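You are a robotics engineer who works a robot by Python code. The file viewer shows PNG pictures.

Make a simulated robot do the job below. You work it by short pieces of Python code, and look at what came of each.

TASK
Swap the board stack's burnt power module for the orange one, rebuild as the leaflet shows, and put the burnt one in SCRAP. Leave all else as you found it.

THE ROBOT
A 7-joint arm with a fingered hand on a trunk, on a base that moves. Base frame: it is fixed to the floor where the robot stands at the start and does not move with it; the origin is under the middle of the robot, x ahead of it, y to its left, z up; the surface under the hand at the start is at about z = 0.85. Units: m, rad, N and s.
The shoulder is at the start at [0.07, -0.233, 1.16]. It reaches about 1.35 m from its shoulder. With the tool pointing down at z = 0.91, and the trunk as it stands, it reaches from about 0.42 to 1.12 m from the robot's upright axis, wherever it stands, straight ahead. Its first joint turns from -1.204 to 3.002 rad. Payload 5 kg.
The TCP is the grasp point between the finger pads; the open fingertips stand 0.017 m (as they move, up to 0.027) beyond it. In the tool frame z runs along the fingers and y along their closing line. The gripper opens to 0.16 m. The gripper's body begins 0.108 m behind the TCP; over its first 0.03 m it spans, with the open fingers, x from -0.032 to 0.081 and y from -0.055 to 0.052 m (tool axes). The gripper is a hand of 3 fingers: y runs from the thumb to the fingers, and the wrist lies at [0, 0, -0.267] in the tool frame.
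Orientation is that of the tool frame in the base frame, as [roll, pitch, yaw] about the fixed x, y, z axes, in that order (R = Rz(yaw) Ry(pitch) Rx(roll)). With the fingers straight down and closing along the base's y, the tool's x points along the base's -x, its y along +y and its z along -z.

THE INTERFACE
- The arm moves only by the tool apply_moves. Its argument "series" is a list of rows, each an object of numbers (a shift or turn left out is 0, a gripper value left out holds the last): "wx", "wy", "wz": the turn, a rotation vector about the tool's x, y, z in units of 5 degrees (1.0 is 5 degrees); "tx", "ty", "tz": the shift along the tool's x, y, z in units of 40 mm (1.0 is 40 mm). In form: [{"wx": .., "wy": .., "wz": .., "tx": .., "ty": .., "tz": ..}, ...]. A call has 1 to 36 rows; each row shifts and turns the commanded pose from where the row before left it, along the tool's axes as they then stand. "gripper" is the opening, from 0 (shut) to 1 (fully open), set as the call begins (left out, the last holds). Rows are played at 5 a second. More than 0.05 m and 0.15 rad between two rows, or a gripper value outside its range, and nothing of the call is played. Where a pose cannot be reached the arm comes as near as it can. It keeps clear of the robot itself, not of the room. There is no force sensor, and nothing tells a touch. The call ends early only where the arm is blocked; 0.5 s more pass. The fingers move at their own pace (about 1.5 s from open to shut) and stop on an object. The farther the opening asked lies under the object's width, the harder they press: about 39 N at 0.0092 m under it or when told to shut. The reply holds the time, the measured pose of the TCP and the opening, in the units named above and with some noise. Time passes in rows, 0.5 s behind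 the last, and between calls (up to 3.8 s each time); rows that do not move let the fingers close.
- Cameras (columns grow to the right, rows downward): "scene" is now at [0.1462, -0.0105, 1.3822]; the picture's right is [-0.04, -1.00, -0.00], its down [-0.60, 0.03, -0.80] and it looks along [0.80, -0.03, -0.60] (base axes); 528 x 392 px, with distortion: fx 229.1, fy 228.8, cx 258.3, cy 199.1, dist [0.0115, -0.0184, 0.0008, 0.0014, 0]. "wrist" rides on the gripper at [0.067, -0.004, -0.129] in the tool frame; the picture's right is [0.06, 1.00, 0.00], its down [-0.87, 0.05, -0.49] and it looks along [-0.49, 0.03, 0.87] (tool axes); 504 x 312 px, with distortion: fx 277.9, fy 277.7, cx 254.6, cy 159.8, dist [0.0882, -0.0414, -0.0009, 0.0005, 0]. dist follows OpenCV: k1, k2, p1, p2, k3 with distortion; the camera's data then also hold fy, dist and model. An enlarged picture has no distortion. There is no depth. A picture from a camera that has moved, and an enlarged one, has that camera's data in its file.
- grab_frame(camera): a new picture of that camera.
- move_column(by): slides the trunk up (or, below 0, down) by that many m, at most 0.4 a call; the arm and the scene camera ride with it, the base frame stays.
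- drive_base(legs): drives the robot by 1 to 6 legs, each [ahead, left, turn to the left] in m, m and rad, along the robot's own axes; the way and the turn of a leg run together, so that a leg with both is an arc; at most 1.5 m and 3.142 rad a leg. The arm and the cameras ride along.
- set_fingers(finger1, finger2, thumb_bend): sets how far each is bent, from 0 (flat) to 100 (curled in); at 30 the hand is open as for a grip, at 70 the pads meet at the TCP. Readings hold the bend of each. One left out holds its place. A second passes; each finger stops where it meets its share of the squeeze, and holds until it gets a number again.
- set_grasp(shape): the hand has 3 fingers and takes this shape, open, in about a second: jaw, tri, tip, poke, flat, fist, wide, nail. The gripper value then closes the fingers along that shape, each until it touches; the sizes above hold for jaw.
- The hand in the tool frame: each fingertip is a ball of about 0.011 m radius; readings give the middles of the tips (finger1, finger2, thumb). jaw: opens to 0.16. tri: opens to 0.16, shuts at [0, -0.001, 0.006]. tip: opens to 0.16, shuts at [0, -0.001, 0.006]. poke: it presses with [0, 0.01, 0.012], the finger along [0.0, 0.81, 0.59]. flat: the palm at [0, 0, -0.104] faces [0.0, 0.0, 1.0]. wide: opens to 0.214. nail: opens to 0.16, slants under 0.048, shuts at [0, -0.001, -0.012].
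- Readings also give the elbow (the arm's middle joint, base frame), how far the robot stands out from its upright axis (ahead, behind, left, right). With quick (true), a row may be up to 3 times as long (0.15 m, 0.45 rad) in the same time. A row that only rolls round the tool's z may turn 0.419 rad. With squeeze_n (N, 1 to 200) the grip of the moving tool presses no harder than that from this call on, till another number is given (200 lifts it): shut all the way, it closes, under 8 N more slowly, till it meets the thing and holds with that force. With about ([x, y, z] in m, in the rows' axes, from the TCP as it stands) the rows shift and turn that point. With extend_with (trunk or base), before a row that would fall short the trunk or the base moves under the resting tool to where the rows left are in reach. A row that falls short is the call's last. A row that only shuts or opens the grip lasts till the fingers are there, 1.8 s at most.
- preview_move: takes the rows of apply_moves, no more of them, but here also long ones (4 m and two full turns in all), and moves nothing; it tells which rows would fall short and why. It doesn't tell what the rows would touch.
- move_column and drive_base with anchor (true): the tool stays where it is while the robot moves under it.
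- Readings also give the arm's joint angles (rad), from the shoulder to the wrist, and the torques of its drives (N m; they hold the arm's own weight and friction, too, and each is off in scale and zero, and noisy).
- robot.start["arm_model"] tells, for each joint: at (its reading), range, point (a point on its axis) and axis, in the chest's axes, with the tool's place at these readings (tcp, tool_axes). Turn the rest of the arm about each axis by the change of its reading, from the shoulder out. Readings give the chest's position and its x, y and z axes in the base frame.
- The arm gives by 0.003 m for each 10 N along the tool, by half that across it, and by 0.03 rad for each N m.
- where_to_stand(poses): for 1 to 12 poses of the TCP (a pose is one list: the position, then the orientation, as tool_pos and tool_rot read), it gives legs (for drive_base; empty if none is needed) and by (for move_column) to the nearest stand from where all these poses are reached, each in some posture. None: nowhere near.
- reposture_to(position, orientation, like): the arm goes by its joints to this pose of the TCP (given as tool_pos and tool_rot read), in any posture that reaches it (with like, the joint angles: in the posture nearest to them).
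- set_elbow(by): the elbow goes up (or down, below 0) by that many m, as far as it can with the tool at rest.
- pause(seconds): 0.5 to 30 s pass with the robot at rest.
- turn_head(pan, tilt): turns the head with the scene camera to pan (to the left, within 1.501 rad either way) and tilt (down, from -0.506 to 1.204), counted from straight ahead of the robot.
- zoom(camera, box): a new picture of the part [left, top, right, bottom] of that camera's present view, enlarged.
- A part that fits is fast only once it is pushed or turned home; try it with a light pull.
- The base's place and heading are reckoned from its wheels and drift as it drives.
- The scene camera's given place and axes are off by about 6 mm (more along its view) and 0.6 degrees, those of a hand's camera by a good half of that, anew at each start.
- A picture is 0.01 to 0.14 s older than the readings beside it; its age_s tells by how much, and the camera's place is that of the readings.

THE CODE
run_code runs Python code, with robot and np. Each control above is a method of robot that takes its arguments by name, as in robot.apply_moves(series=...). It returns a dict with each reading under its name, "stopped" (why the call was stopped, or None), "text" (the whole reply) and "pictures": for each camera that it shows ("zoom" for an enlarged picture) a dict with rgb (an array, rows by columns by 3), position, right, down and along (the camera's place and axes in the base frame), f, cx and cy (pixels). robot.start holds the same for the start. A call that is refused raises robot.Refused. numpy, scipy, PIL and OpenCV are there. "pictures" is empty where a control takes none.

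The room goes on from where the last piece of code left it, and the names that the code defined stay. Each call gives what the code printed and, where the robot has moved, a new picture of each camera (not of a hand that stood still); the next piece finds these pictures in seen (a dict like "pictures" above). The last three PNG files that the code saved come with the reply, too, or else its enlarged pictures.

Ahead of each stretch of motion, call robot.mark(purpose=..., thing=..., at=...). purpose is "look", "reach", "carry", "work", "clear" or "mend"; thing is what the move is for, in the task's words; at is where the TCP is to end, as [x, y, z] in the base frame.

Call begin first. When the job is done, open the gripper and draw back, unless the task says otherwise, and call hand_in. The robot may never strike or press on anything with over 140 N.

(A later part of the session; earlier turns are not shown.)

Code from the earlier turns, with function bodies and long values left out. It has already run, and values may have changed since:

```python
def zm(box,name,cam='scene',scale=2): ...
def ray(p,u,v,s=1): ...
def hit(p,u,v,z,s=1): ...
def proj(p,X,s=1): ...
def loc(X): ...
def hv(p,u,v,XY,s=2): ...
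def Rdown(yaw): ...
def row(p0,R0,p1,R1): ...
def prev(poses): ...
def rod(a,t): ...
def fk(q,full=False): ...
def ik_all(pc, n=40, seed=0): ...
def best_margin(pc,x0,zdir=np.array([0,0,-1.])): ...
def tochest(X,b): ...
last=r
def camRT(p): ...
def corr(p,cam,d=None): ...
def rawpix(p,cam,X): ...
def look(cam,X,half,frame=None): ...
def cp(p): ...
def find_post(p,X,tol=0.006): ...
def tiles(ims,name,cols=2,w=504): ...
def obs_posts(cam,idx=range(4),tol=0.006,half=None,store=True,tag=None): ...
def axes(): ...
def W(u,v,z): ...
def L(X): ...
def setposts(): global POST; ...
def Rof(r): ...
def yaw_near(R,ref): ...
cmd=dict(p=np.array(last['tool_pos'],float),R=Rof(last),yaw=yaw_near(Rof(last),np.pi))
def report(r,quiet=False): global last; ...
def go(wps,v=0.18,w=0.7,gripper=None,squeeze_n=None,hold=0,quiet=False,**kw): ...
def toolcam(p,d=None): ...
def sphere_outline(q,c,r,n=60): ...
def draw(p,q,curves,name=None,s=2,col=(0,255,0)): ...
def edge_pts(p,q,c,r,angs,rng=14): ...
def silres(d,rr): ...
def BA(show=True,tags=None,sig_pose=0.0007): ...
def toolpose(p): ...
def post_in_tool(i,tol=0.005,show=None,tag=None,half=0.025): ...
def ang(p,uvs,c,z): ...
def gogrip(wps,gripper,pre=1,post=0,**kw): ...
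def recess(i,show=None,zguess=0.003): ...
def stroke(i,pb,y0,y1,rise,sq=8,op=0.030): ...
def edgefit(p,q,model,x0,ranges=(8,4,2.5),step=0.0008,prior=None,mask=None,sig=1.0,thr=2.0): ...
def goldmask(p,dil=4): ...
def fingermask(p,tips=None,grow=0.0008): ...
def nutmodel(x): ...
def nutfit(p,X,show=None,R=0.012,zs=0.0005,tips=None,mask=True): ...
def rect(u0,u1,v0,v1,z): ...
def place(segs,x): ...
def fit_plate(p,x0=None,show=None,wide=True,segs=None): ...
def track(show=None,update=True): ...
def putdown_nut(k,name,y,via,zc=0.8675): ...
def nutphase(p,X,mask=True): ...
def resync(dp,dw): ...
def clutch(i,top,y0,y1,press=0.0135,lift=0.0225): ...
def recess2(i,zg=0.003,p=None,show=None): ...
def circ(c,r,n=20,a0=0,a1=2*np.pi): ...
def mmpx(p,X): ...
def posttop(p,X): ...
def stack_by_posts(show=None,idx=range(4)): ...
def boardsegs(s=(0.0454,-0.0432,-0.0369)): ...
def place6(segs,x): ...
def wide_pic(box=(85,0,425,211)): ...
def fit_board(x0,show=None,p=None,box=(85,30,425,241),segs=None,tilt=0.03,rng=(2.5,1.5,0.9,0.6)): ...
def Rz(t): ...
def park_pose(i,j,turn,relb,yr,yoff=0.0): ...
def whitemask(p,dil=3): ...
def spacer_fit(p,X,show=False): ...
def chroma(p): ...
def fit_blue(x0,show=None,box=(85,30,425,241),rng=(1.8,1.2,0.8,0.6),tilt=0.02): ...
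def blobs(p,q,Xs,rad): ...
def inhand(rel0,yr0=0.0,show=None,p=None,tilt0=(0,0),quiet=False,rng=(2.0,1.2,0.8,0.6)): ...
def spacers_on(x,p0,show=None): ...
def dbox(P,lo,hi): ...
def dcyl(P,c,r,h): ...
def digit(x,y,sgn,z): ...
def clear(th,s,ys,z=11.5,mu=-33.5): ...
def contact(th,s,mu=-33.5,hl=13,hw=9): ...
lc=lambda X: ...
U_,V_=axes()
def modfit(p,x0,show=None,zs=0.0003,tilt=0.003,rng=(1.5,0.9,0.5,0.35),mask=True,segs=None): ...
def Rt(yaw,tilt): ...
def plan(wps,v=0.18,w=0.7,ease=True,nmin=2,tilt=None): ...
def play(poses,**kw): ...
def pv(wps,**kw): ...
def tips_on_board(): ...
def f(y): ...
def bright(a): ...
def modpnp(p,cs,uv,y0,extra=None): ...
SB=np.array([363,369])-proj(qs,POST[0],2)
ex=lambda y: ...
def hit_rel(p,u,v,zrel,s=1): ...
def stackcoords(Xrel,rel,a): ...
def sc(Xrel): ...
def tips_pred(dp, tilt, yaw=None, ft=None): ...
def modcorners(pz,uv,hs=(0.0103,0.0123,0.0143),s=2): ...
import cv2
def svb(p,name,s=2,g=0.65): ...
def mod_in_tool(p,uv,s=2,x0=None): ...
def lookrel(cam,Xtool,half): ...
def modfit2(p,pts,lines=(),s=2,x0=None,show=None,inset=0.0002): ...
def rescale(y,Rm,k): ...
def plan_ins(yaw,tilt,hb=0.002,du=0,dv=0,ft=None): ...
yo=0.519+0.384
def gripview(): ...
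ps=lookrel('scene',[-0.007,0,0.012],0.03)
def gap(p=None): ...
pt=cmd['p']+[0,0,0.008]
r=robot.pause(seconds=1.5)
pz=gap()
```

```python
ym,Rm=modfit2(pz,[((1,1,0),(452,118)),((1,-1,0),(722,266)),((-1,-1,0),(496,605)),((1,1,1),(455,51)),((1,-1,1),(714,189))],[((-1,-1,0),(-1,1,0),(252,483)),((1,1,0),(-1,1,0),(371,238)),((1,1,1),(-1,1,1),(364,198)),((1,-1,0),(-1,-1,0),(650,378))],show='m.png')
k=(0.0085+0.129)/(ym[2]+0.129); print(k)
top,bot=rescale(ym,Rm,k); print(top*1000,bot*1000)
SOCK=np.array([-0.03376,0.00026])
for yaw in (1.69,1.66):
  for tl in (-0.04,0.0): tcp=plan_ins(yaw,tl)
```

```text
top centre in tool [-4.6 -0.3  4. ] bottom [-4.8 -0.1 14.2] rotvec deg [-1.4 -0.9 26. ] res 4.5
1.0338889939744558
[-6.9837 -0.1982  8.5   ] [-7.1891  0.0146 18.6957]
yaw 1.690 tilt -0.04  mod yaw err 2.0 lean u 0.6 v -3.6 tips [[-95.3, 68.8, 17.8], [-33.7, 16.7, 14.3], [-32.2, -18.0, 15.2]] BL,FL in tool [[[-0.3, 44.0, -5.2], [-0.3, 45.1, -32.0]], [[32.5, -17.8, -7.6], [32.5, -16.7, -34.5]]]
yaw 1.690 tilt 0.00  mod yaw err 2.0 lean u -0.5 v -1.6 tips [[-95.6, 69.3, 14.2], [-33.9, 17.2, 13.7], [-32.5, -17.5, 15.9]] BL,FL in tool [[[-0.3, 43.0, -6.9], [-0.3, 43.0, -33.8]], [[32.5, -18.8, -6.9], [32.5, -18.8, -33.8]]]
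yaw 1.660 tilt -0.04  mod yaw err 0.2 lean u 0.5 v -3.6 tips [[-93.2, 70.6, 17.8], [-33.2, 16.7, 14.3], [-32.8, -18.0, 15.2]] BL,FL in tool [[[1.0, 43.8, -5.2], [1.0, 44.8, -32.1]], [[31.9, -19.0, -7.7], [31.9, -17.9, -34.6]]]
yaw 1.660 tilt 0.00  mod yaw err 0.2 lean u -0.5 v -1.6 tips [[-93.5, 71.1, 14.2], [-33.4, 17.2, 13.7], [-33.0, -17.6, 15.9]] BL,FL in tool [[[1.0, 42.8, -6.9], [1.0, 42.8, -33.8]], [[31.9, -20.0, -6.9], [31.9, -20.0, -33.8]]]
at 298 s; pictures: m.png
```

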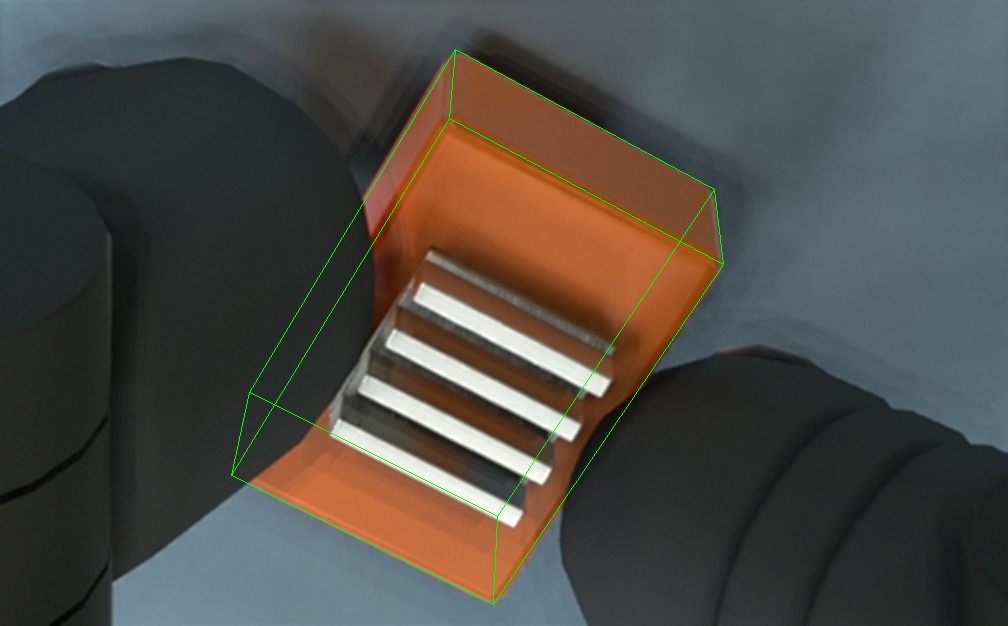

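```python
top,bot=rescale(ym,Rm,(0.0082+0.129)/(ym[2]+0.129))
YI=1.655; TI=-0.005
tcp=plan_ins(YI,TI)
p0=cmd['p'].copy()
wps=[(np.r_[p0[:2],0.895],0.93,0.06,-0.04),(np.r_[0.75*p0[:2]+0.25*tcp[:2],0.94],1.15,0.12,-0.03),(np.r_[0.45*p0[:2]+0.55*tcp[:2],0.958],1.38,0.12,-0.02),(np.r_[tcp[:2],0.953],YI,0.10,TI)]
r=go(wps,v=0.12,w=0.5)
x,rel,tp,R=stack_by_posts(show='posts.png',idx=[0,2,3]); zb=rel[2]-(0.9269-0.8724)
pz=gap(); svb(pz,'w1.png',2,g=0.8)
```

```text
yaw 1.655 tilt -0.01  mod yaw err -0.0 lean u -0.4 v -1.8 tips [[-92.9, 71.5, 14.3], [-33.1, 17.2, 13.5], [-32.9, -17.5, 15.5]] BL,FL in tool [[[1.4, 42.9, -7.0], [1.4, 43.0, -33.9]], [[32.0, -20.1, -7.3], [32.0, -19.9, -34.2]]]
t 302.0 stop None pos [0.5361, 0.0342, 0.9536] err mm [-1.1 -1.4  0.6] mrad [-1. -5.  2.] grip 0.0943 yaw 1.655
   q [-0.578, 2.201, 0.627, 2.196, -1.211, 0.367, 2.615] tq [24.82, 25.99, 11.62, -7.43, -0.18, -0.11, -0.25]
   tips [[0.015, 0.0895, 0.0073], [-0.0144, 0.0168, 0.0067], [-0.0002, -0.0182, 0.0048]] [30.0, 68.0, 67.0]
posts: resid mm 0.03 centre-tool [-11.127  -38.3952 -27.4631] a -0.3695 yaw rel 1.1145 world [ 0.5251 -0.0026  0.9253]
at 302 s; pictures: scene, wrist, posts.png, w1.png
```

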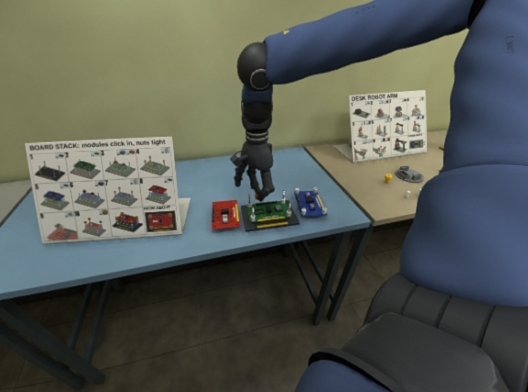

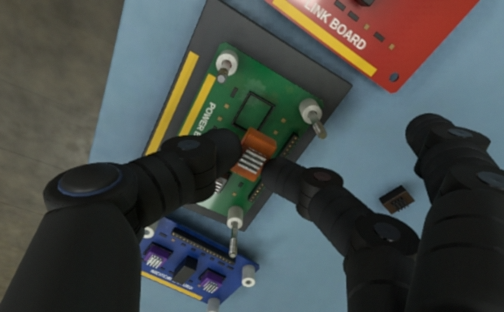

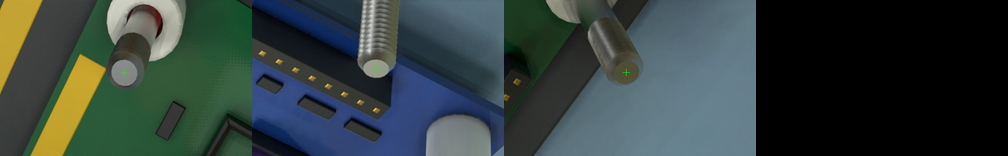

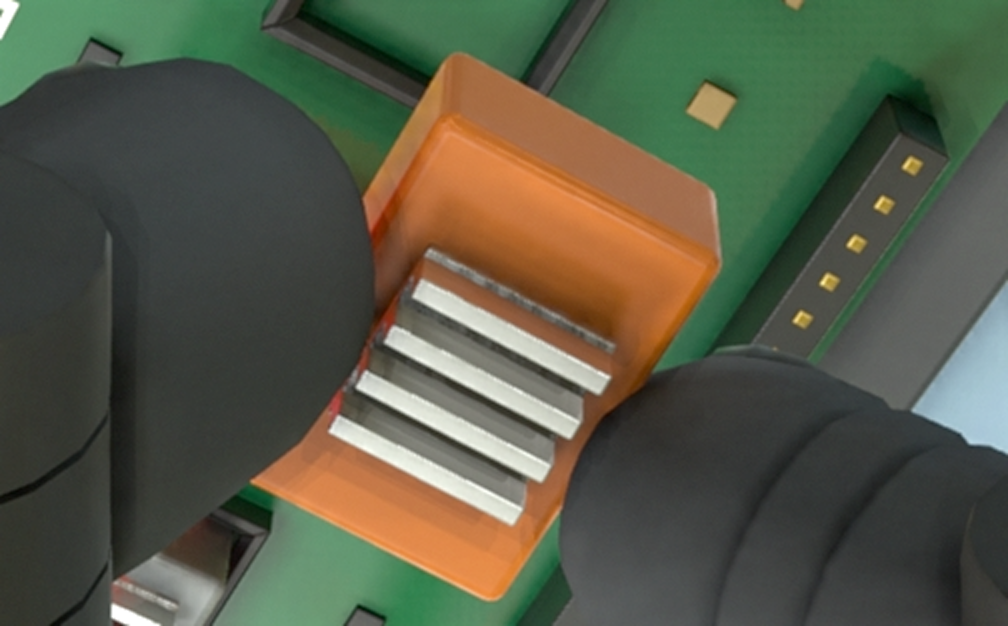

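```python
def mod_off():
    b=sc(R@bot); M=R@Rm; ax=M[:,0]; ang=np.degrees(np.arctan2(ax@V_,ax@U_)); ang=(ang+90)%180-90
    print('module bottom (u,v,h)',b.round(2),'err',(b[:2]-SOCK*1000).round(2),'yaw',round(ang,2),'BL post in tool',(R.T@(rel-0.06*U_+0.035*V_)*1000).round(1))
    return b
b=mod_off()
d=-(b[0]/1000-SOCK[0])*U_-(b[1]/1000-SOCK[1])*V_
pt=cmd['p']+d+[0,0,0.0070-b[2]/1000]
r=go([(cmd['p']+d+[0,0,-0.008],YI,0.04,TI),(pt+[0,0,0.008],YI,0.06,TI),(pt,YI,0.03,TI)],v=0.06)
x,rel,tp,R=stack_by_posts(show='posts.png',idx=[0,3]); zb=rel[2]-(0.9269-0.8724)
b=mod_off()
pz=robot.zoom(camera='wrist',box=[195,102,315,176])['pictures']['zoom']; pz['cam']='wrist'; svb(pz,'w1.png',2,g=0.7)
```

```text
module bottom (u,v,h) [-33.59  -0.15  63.58] err [ 0.17 -0.41] yaw 0.11 BL post in tool [ 1.2 43.1 28. ]
t 303.6 stop None pos [0.5379, 0.0344, 0.8965] err mm [ 0.2 -1.2  0.1] mrad [-3.  0.  3.] grip 0.0943 yaw 1.655
   q [-0.661, 2.199, 0.595, 2.203, -1.145, 0.276, 2.628] tq [26.34, 24.59, 11.75, -5.73, -0.05, -0.12, -0.25]
   tips [[0.015, 0.0895, 0.0073], [-0.0144, 0.0168, 0.0067], [-0.0002, -0.0182, 0.0048]] [30.0, 68.0, 67.0]
posts: resid mm 0.00 centre-tool [-12.1918 -38.599   29.2532] a -0.3703 yaw rel 1.1144 world [ 0.5262 -0.0029  0.9265]
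module bottom (u,v,h) [-34.17   0.71   6.85] err [-0.41  0.45] yaw 0.07 BL post in tool [  1.1  42.6 -28.8]
at 304 s; pictures: scene, wrist, posts.png, w1.png
```

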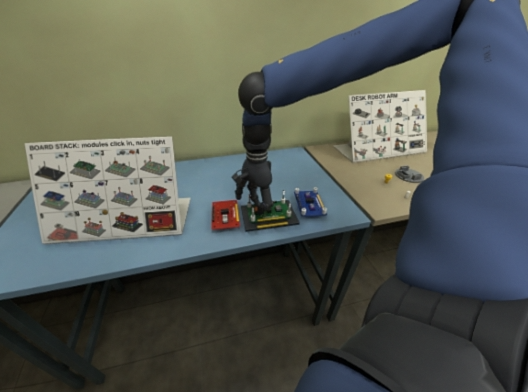

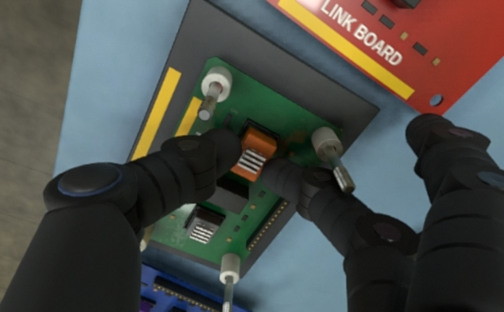

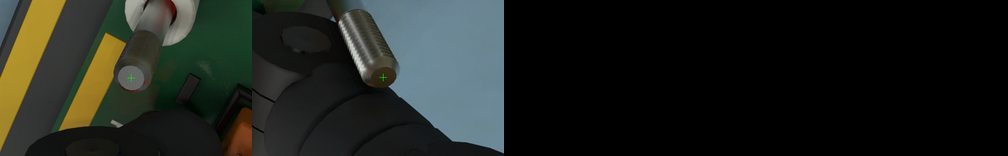

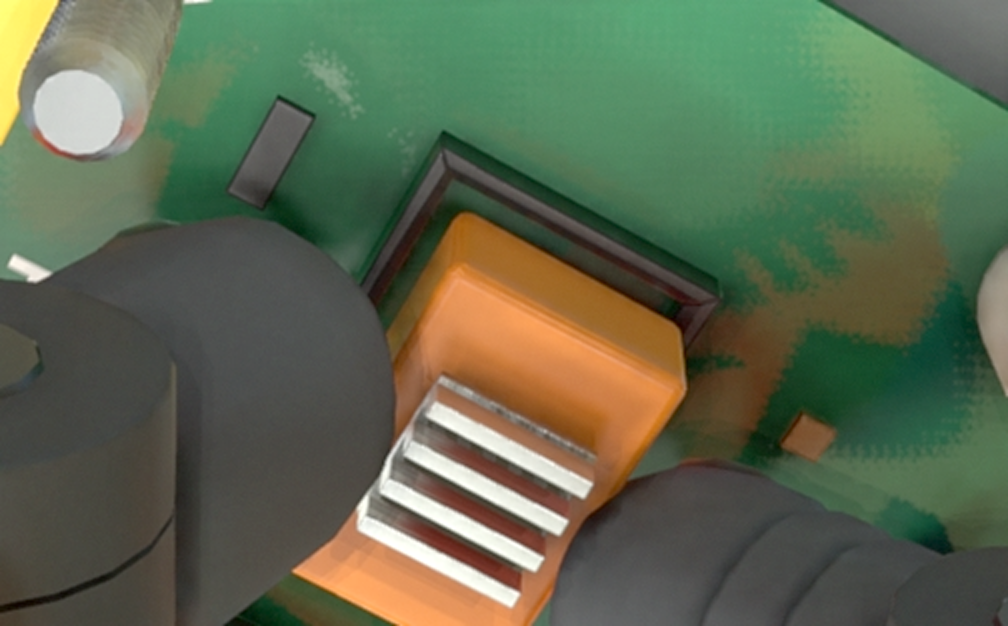

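```python
print([sc(hit_rel(pz,u,v,zb+0.0033,2)).round(2) for u,v in [(444,149),(721,297)]])
print([sc(hit_rel(pz,u,v,zb+h,2)).round(2) for (u,v),h in [((463,211),0.0066+0.0003),((682,323),0.0071+0.0003)]])
```

```text
[array([-49.05, -10.71,   3.3 ]), array([-49.  ,  11.81,   3.3 ])]
[array([-47.02,  -8.05,   6.9 ]), array([-47.4 ,   9.18,   7.4 ])]
at 304 s; pictures: none, as the robot has not moved
```

```python
pt=cmd['p']+0.00055*U_-0.0001*V_+[0,0,-0.0051]
r=go([(cmd['p']+0.00055*U_+[0,0,-0.001],YI,0.01,TI),(pt,YI,0.012,TI)],v=0.012)
x,rel,tp,R=stack_by_posts(idx=[0,3]); zb=rel[2]-(0.9269-0.8724)
b=mod_off()
pz=robot.zoom(camera='wrist',box=[195,112,315,186])['pictures']['zoom']; pz['cam']='wrist'; svb(pz,'w1.png',2,g=0.7)
ps=look('scene',W(-0.034,0,0.880),0.025); svb(ps,'s1.png',2)
```

```text
t 304.7 stop None pos [0.5368, 0.0346, 0.8929] err mm [-0.6 -0.5  1.6] mrad [-2.  0.  3.] grip 0.0942 yaw 1.655
   q [-0.667, 2.197, 0.592, 2.203, -1.141, 0.269, 2.628] tq [25.88, 23.9, 11.3, -5.81, -0.27, -0.14, -0.23]
   tips [[0.015, 0.0895, 0.0073], [-0.0144, 0.0168, 0.0067], [-0.0005, -0.0181, 0.0043]] [30.0, 68.0, 67.0]
posts: resid mm 0.00 centre-tool [-11.6437 -38.0372  33.4644] a -0.3680 yaw rel 1.1152 world [ 0.5251 -0.0029  0.9264]
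module bottom (u,v,h) [-33.46   0.38   2.63] err [0.3  0.12] yaw 0.15 BL post in tool [  1.6  43.2 -33.1]
at 305 s; pictures: scene, wrist, w1.png, s1.png
```

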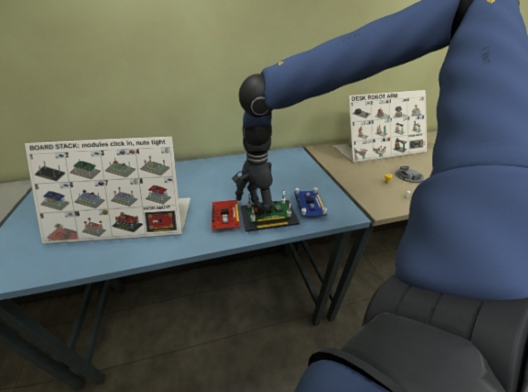

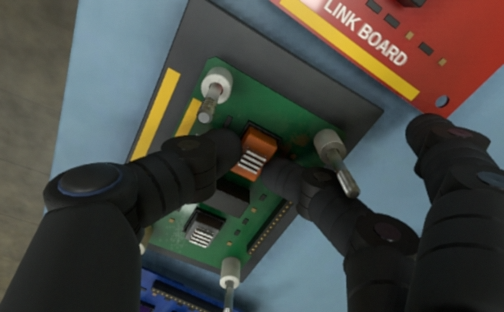

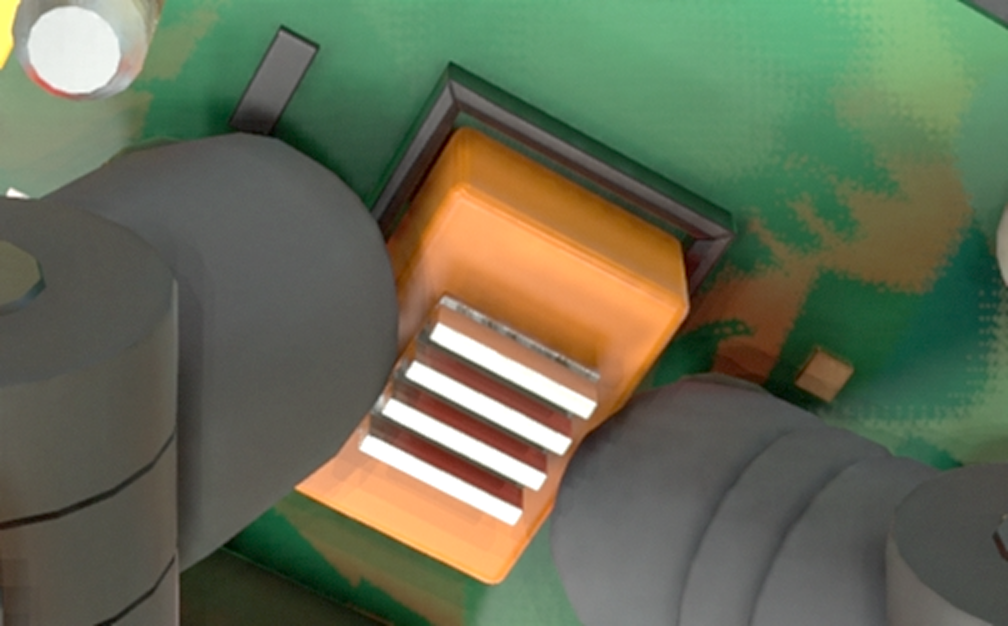

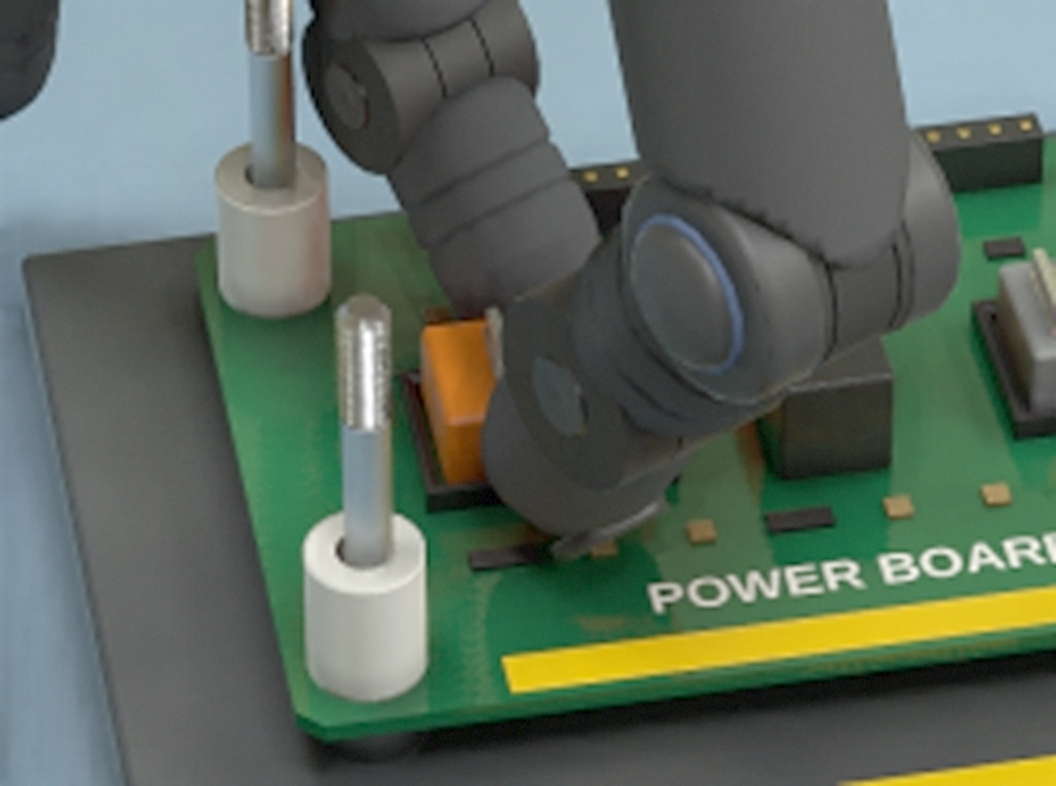

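```python
r=robot.set_fingers(finger2=64.5,thumb_bend=65.5); report(r)
Rn=Rt(YI,-0.05)
# module centre relative to the TCP, world axes
Mrel=rel+SOCK[0]*U_+SOCK[1]*V_; Mrel[2]=zb+0.0168
Mw=cmd['p']+Mrel
th=np.array([0,-0.0220-0.0015,0.005+0.014])
ptouch=Mw-Rn@th; print(ptouch,cmd['p'])
robot.mark(purpose='work',thing='orange power module (press it home)',at=[float(v) for v in ptouch-[0,0,0.008]])
p0=cmd['p'].copy()
r=go([(p0+[0,0,0.014],YI,0.04,-0.02),(np.r_[0.7*p0[:2]+0.3*ptouch[:2],ptouch[2]+0.005],YI,0.04,-0.04),(ptouch+[0,0,0.004],YI,0.04,-0.05)],v=0.04,squeeze_n=60)
x,rel,tp,R=stack_by_posts(idx=[0,3],show='posts.png'); zb=rel[2]-(0.9269-0.8724)
tips_on_board()
pz=look('wrist',W(-0.034,0,0.880),0.024); svb(pz,'w1.png',2,g=0.7)
ps=look('scene',W(-0.034,0,0.884),0.025); svb(ps,'s1.png',2)
```

```text
t 305.6 stop None pos [0.5369, 0.0345, 0.8926] err mm [-0.5 -0.6  1.3] mrad [-2. -2.  3.] grip 0.0989 yaw 1.655
   q [-0.667, 2.197, 0.592, 2.204, -1.141, 0.269, 2.628] tq [26.3, 24.26, 11.78, -5.37, -0.12, -0.09, -0.23]
   tips [[0.015, 0.0895, 0.0073], [-0.0152, 0.0223, 0.0055], [-0.0005, -0.0224, 0.0049]] [30.0, 64.0, 64.0]
[0.5606 0.0304 0.9072] [0.5374 0.0351 0.8913]
t 307.3 stop None pos [0.5616, 0.0294, 0.911] err mm [ 1.  -1.  -0.2] mrad [-4.  3.  4.] grip 0.0988 yaw 1.655
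   q [-0.646, 2.197, 0.604, 2.169, -1.15, 0.272, 2.602] tq [26.35, 24.62, 12.0, -5.64, 0.01, -0.19, -0.17]
   tips [[0.015, 0.0895, 0.0073], [-0.0152, 0.0223, 0.0055], [-0.0005, -0.0224, 0.0049]] [30.0, 64.0, 64.0]
posts: resid mm 0.00 centre-tool [-34.7223 -32.5989  14.1668] a -0.3688 yaw rel 1.1146 world [ 0.5256 -0.0036  0.9258]
finger, thumb (u,v,height) mm [array([-39.2,  47.6,  36. ]), array([-32.7,   1. ,  34.4])]
at 307 s; pictures: scene, wrist, posts.png, w1.png, s1.png
```

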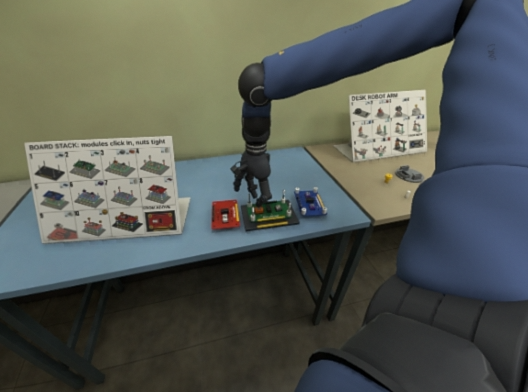

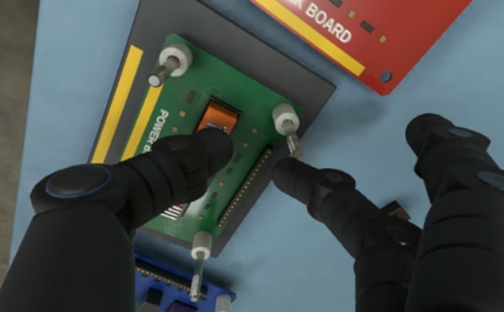

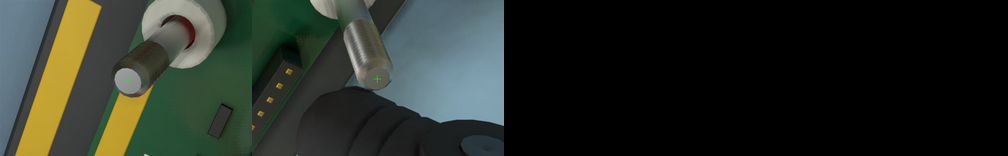

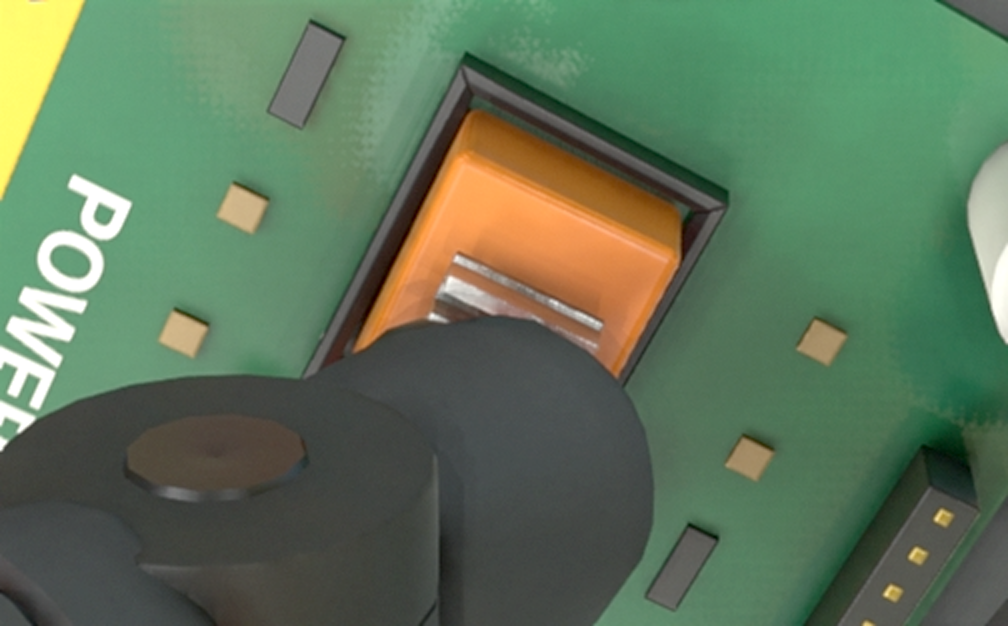

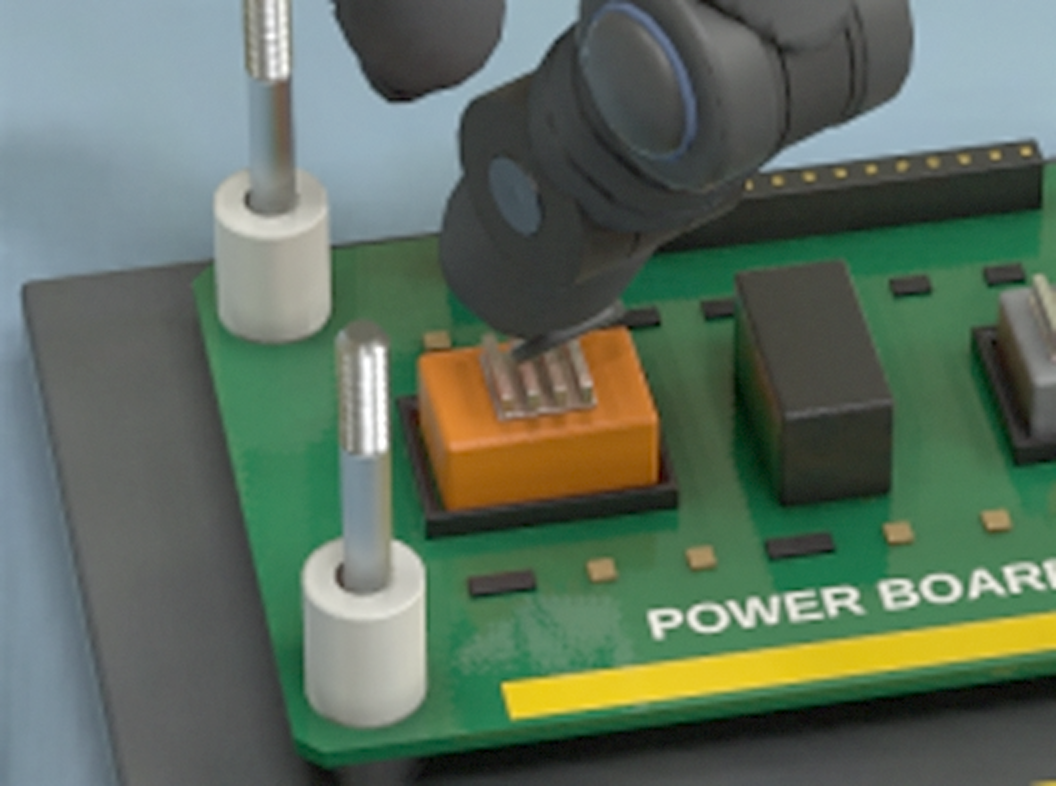

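```python
PRE=dict(pz=pz,ps=ps,rel=rel.copy(),zb=zb)
print([sc(hit_rel(pz,u,v,zb+0.0033,2)).round(2) for u,v in [(465,64),(728,205)]])
for h in (0.0103,0.0123): print([sc(hit_rel(pz,u,v,zb+h,2)).round(2) for u,v in [(465,152),(682,260)]])
tq0=np.array(last['joint torques'])
pt=cmd['p']-0.0008*U_+0.0005*V_+[0,0,-0.0105]
r=go([(pt+[0,0,0.007],YI,0.02,-0.05),(pt,YI,0.012,-0.05)],v=0.02)
print('dtq',np.array(last['joint torques'])-tq0)
x,rel,tp,R=stack_by_posts(idx=[0,3]); zb=rel[2]-(0.9269-0.8724)
tips_on_board()
pz=look('wrist',W(-0.034,0,0.880),0.024); svb(pz,'w1.png',2,g=0.7)
ps=look('scene',W(-0.034,0,0.884),0.025); svb(ps,'s1.png',2)
```

```text
[array([-49.1 , -10.81,   3.3 ]), array([-48.85,  11.63,   3.3 ])]
[array([-45.42,  -8.36,  10.3 ]), array([-45.62,   9.41,  10.3 ])]
[array([-46.13,  -8.49,  12.3 ]), array([-46.33,   9.05,  12.3 ])]
t 308.8 stop None pos [0.5612, 0.0319, 0.9082] err mm [-0.2  1.   7.5] mrad [-5. 11.  5.] grip 0.0978 yaw 1.655
   q [-0.658, 2.204, 0.602, 2.164, -1.143, 0.272, 2.601] tq [19.4, 23.69, 7.92, -4.17, 1.49, -0.66, -0.18]
   tips [[0.015, 0.0895, 0.0073], [-0.0152, 0.0223, 0.0055], [0.0001, -0.0214, 0.0047]] [30.0, 64.0, 66.0]
dtq [-6.95 -0.93 -4.08  1.47  1.48 -0.47 -0.01]
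posts: resid mm 0.00 centre-tool [-34.9355 -34.3427  18.2943] a -0.3705 yaw rel 1.1127 world [ 0.5245 -0.0036  0.9263]
finger, thumb (u,v,height) mm [array([-40.9,  47.1,  31.7]), array([-35.4,   1.2,  30.6])]
at 309 s; pictures: scene, wrist, w1.png, s1.png
```

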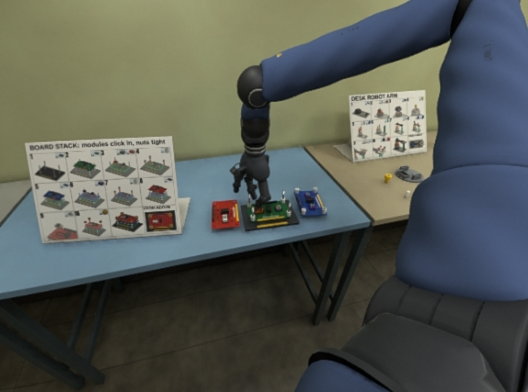

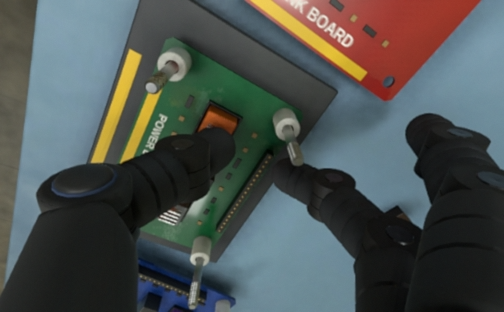

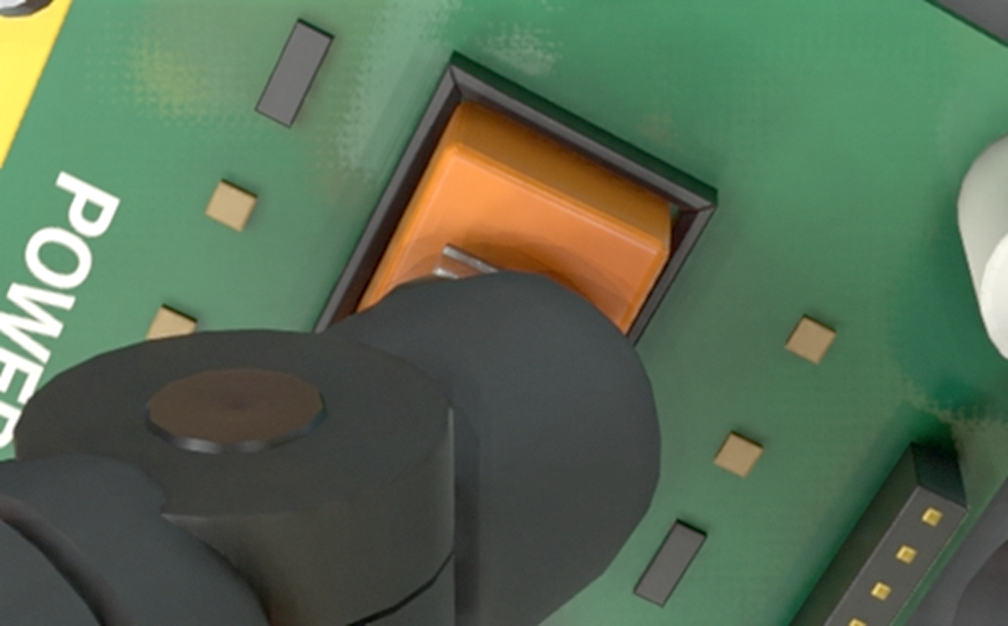

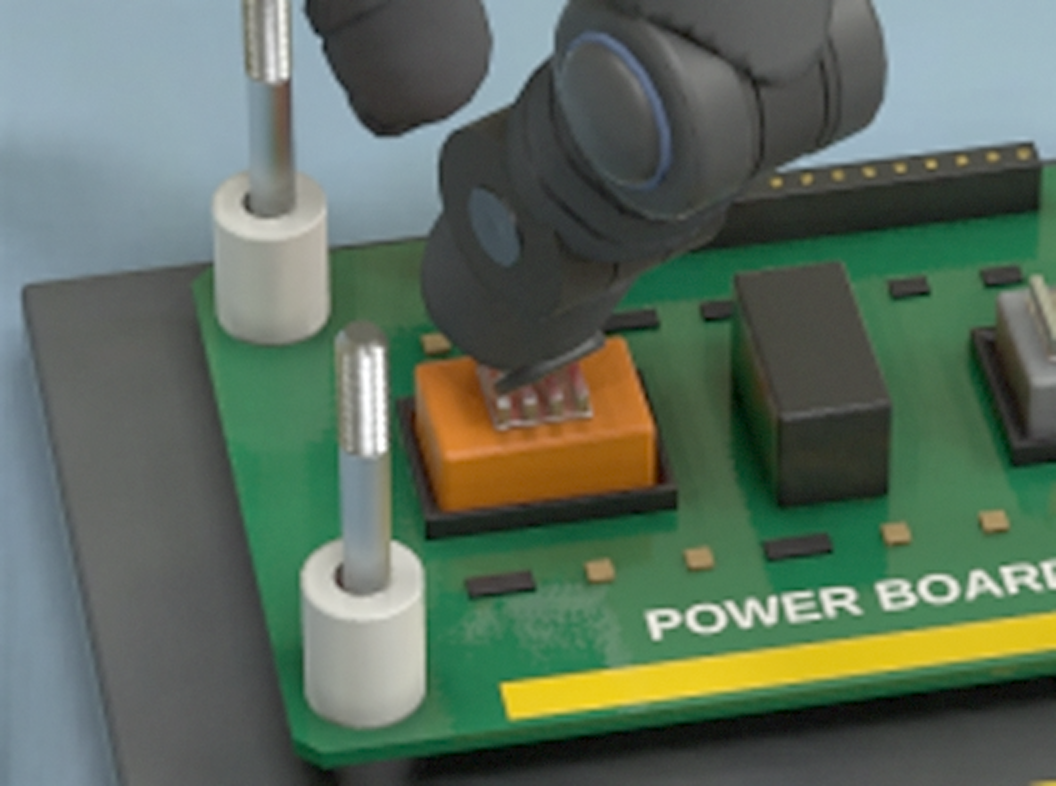

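```python
print([sc(hit_rel(pz,u,v,zb+0.0033,2)).round(2) for u,v in [(452,64),(716,203)]])
for h in (0.0103,0.0113): print([sc(hit_rel(pz,u,v,zb+h,2)).round(2) for u,v in [(456,146),(669,254)]])
def sbox(): return robot.zoom(camera='scene',box=SB)['pictures']['zoom']
SB=[238,185,304,234]
s_a=sbox()
r=go([(cmd['p']+[0,0,-0.0035]+0.0005*U_,YI,0.012,-0.05)],v=0.012)
print('dtq',np.array(last['joint torques'])-tq0)
x,rel,tp,R=stack_by_posts(idx=[0,3]); zb=rel[2]-(0.9269-0.8724)
tips_on_board()
pz=look('wrist',W(-0.034,0,0.880),0.024); svb(pz,'w1.png',2,g=0.7)
s_b=sbox()
def crop4(p,box,s=4): 
    im=p['rgb'][box[1]:box[3],box[0]:box[2]]; return cv2.resize(im,None,fx=s,fy=s,interpolation=cv2.INTER_CUBIC)[:,:,::-1]
cv2.imwrite('cmp.png',np.hstack([crop4(s_a,(110,150,236,270)),crop4(s_b,(110,150,236,270))]))
```

```text
[array([-49.25, -10.72,   3.3 ]), array([-49.11,  11.7 ,   3.3 ])]
[array([-46.22,  -8.2 ,  10.3 ]), array([-46.23,   9.25,  10.3 ])]
[array([-46.59,  -8.27,  11.3 ]), array([-46.6 ,   9.06,  11.3 ])]
t 309.9 stop None pos [0.5603, 0.0303, 0.9073] err mm [-0.9 -0.2 10.1] mrad [-6. 14.  4.] grip 0.0967 yaw 1.655
   q [-0.66, 2.206, 0.6, 2.159, -1.145, 0.279, 2.597] tq [14.05, 21.9, 4.23, -4.0, 1.49, -1.39, -0.21]
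   tips [[0.015, 0.0895, 0.0073], [-0.0152, 0.0223, 0.0055], [0.0005, -0.0208, 0.0062]] [30.0, 64.0, 67.0]
dtq [-12.3   -2.72  -7.77   1.64   1.48  -1.2   -0.04]
posts: resid mm 0.00 centre-tool [-34.3758 -34.2989  17.3493] a -0.3694 yaw rel 1.1127 world [ 0.5235 -0.0033  0.9262]
finger, thumb (u,v,height) mm [array([-40.7,  46.6,  32.5]), array([-35.7,   1. ,  30.2])]
at 310 s; pictures: scene, wrist, w1.png, cmp.png
```

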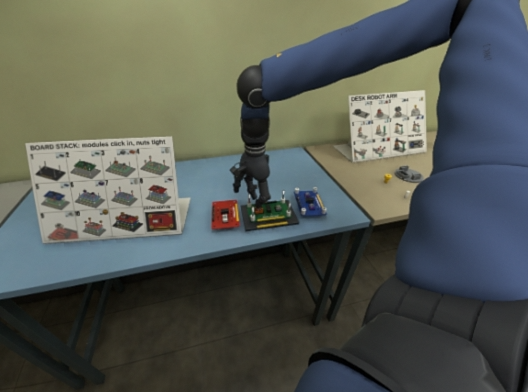

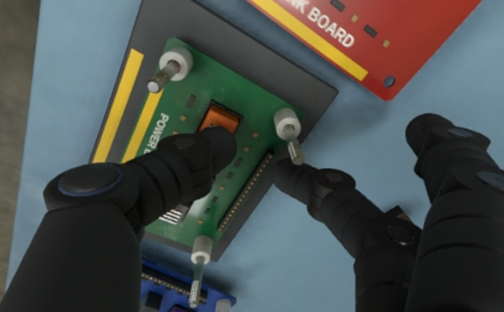

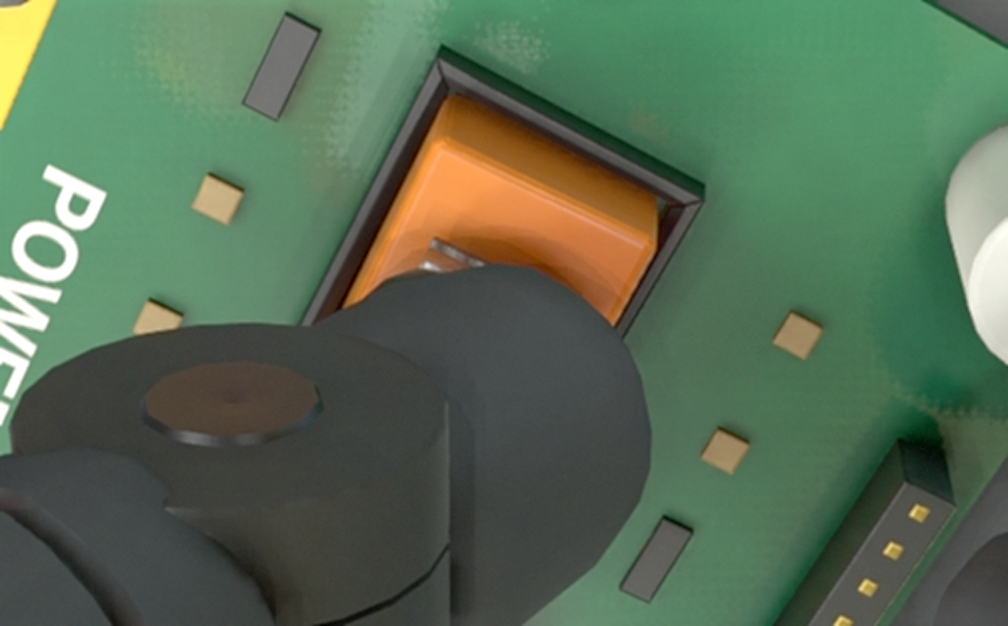

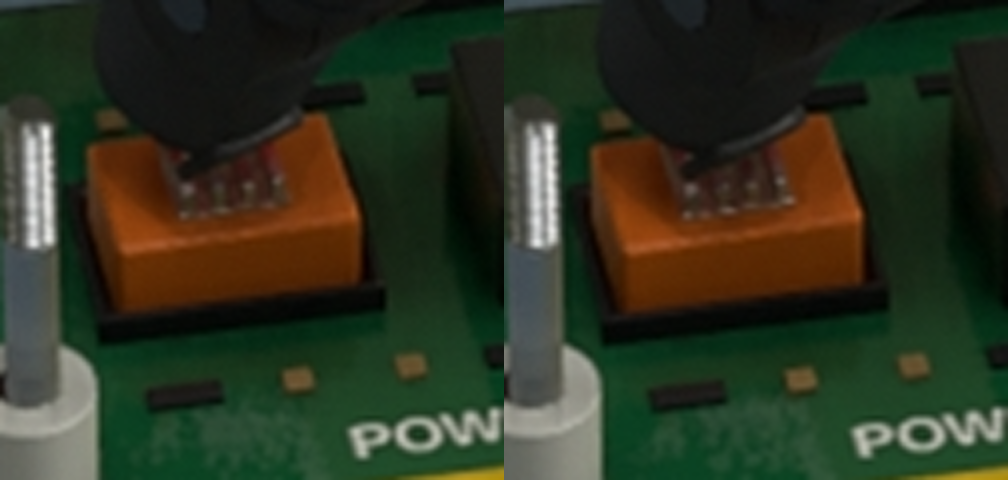

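```python
robot.mark(purpose='work',thing='orange power module (check it holds)',at=[0.5374,0.0351,0.891])
r=go([(np.r_[cmd['p'][:2],0.9115],YI,0.03,-0.05)],v=0.03,squeeze_n=9)
x,rel,tp,R=stack_by_posts(idx=[0,3]); zb=rel[2]-(0.9269-0.8724)
pz=look('wrist',W(-0.034,0,0.880),0.024); svb(pz,'w1.png',2,g=0.7)
s_c=sbox()
ps=look('scene',W(0,0,0.884),0.045); svb(ps,'s1.png',2)
cv2.imwrite('cmp.png',np.hstack([crop4(s_b,(110,150,236,270)),crop4(s_c,(110,150,236,270))]))
```

```text
t 311.2 stop None pos [0.5605, 0.0317, 0.9126] err mm [-0.7  1.2  1.1] mrad [-2. -3.  4.] grip 0.1005 yaw 1.655
   q [-0.642, 2.199, 0.6, 2.173, -1.145, 0.269, 2.604] tq [26.86, 24.56, 12.01, -6.56, -0.17, -0.1, -0.23]
   tips [[0.015, 0.0895, 0.0073], [-0.0152, 0.0223, 0.0055], [-0.0002, -0.0241, 0.0038]] [30.0, 64.0, 63.0]
posts: resid mm 0.00 centre-tool [-34.9728 -34.1697  13.941 ] a -0.3683 yaw rel 1.1140 world [ 0.5253 -0.0028  0.9265]
at 311 s; pictures: scene, wrist, w1.png, s1.png, cmp.png
```

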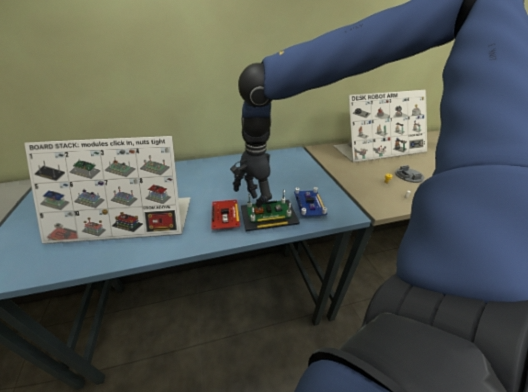

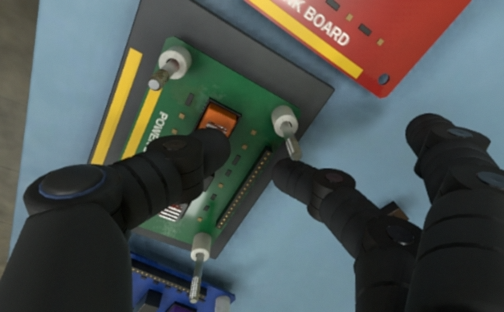

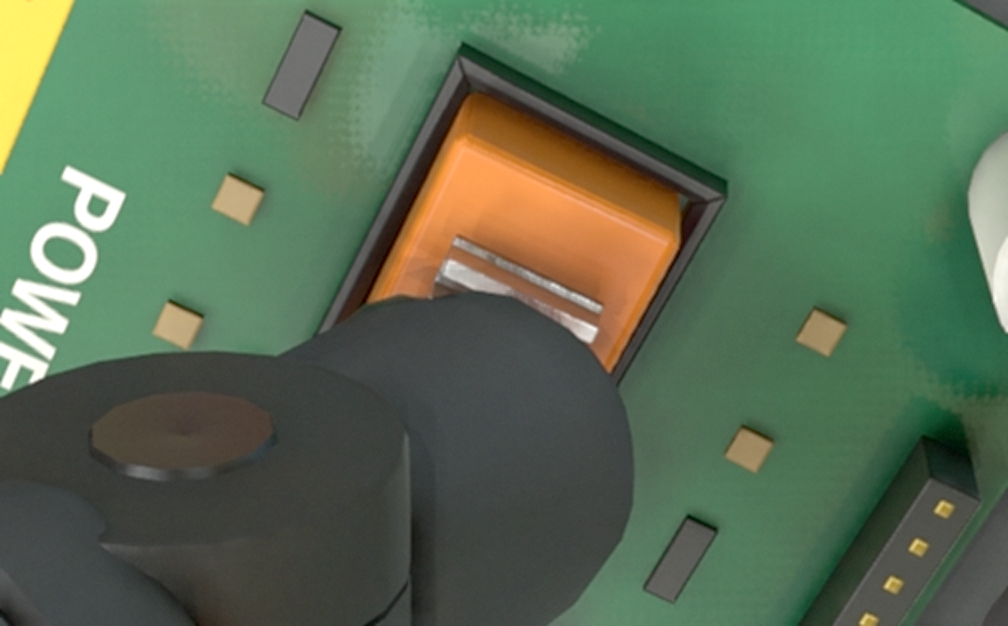

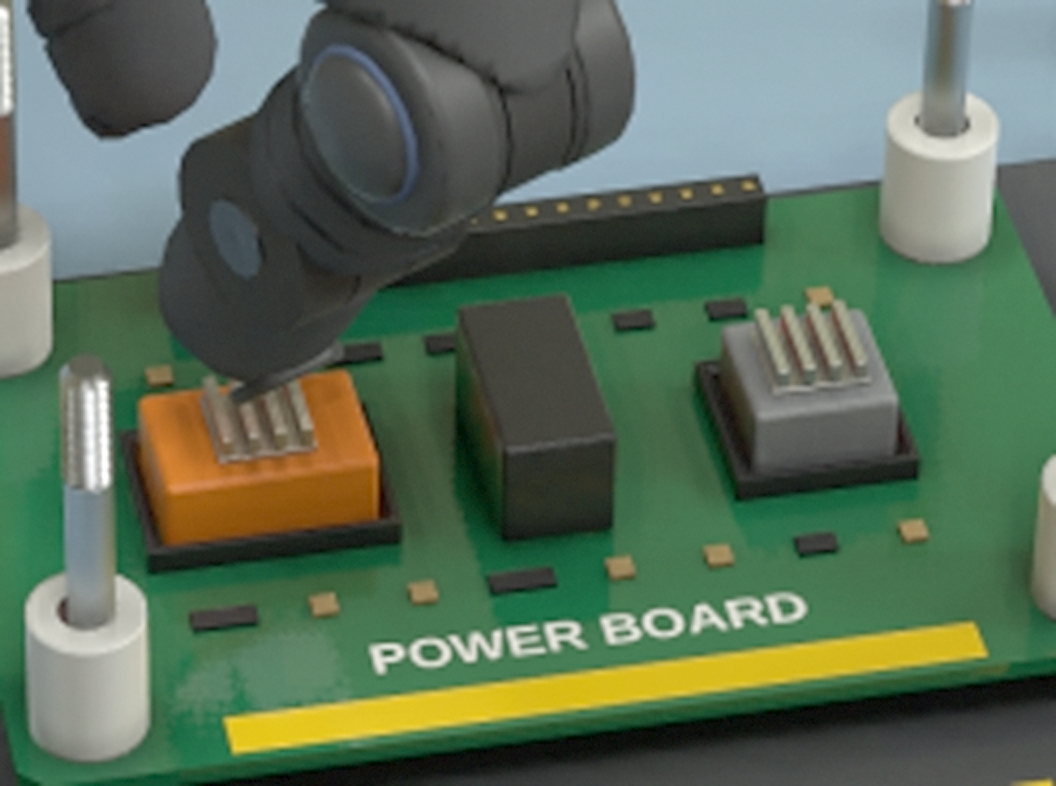

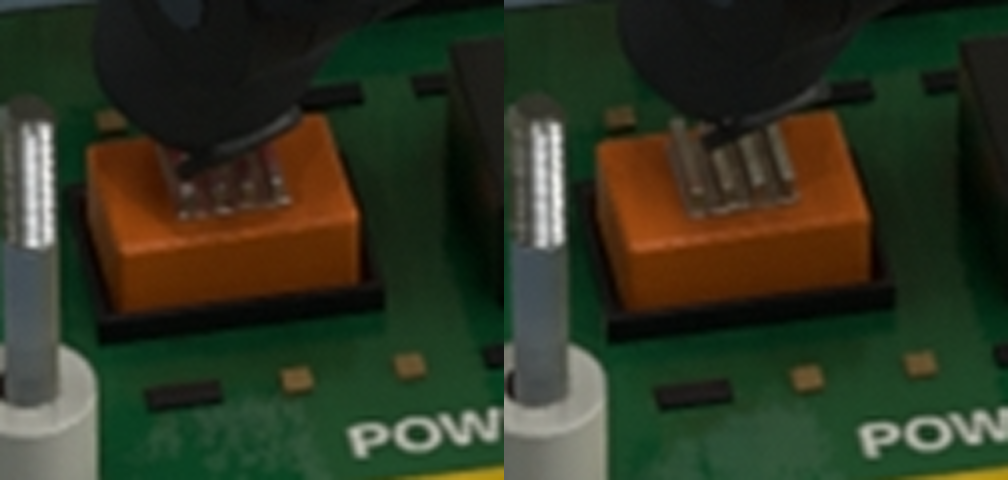

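```python
Rn=Rt(YI,-0.025)
Mrel=rel+SOCK[0]*U_+(SOCK[1]+0.0002)*V_; Mrel[2]=zb+0.0103
pg=cmd['p']+Mrel-Rn@np.array([-0.0072,-0.0004,0.0098]); print(pg)
dp=pg-cmd['p']
print(tips_pred(dp,-0.025,ft=[[0,0,0],[-0.015,0.0225,0.0062],[0,-0.0235,0.0048]]),tips_pred(dp,-0.025,ft=[[0,0,0],[-0.015,0.017,0.0065],[0,-0.018,0.0048]]))
pg[2]-=0.0008
r=go([(np.r_[0.25*cmd['p'][:2]+0.75*pg[:2],0.9125],YI,0.05,-0.03),(np.r_[pg[:2],0.906],YI,0.04,-0.025),(pg,YI,0.03,-0.025)],v=0.04,squeeze_n=9)
r=robot.set_fingers(finger2=67.2,thumb_bend=68.0); report(r)
x,rel,tp,R=stack_by_posts(idx=[0,3]); zb=rel[2]-(0.9269-0.8724)
tips_on_board()
pz=gap(); svb(pz,'w1.png',2,g=0.7)
```

```text
[0.5384 0.0348 0.891 ]
[array([-36.7,  24.4,  14.5]), array([-30.1, -23.6,  14.7])] [array([-34.3,  19.4,  14. ]), array([-32.5, -18.6,  14.9])]
t 313.0 stop None pos [0.5378, 0.0344, 0.8905] err mm [-0.6 -0.4  0.3] mrad [2. 1. 2.] grip 0.1004 yaw 1.655
   q [-0.667, 2.183, 0.597, 2.211, -1.141, 0.25, 2.628] tq [25.98, 24.7, 11.45, -5.12, -0.01, -0.09, -0.23]
   tips [[0.015, 0.0895, 0.0073], [-0.0152, 0.0223, 0.0055], [-0.0002, -0.0241, 0.0038]] [30.0, 64.0, 63.0]
t 314.3 stop None pos [0.5373, 0.0339, 0.8919] err mm [-1.1 -0.9  1.7] mrad [3. 6. 3.] grip 0.0905 yaw 1.655
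   q [-0.668, 2.185, 0.597, 2.211, -1.141, 0.253, 2.628] tq [25.75, 24.31, 12.19, -7.13, 0.39, -1.2, -0.22]
   tips [[0.015, 0.0895, 0.0073], [-0.0144, 0.0171, 0.0053], [0.0, -0.0147, 0.0044]] [30.0, 67.0, 68.0]
posts: resid mm 0.00 centre-tool [-11.2054 -37.4278  34.1529] a -0.3703 yaw rel 1.1151 world [ 0.524  -0.0024  0.9266]
finger, thumb (u,v,height) mm [array([-33.6,  18.7,  15.4]), array([-32.5, -16.2,  15.6])]
at 314 s; pictures: scene, wrist, w1.png
```

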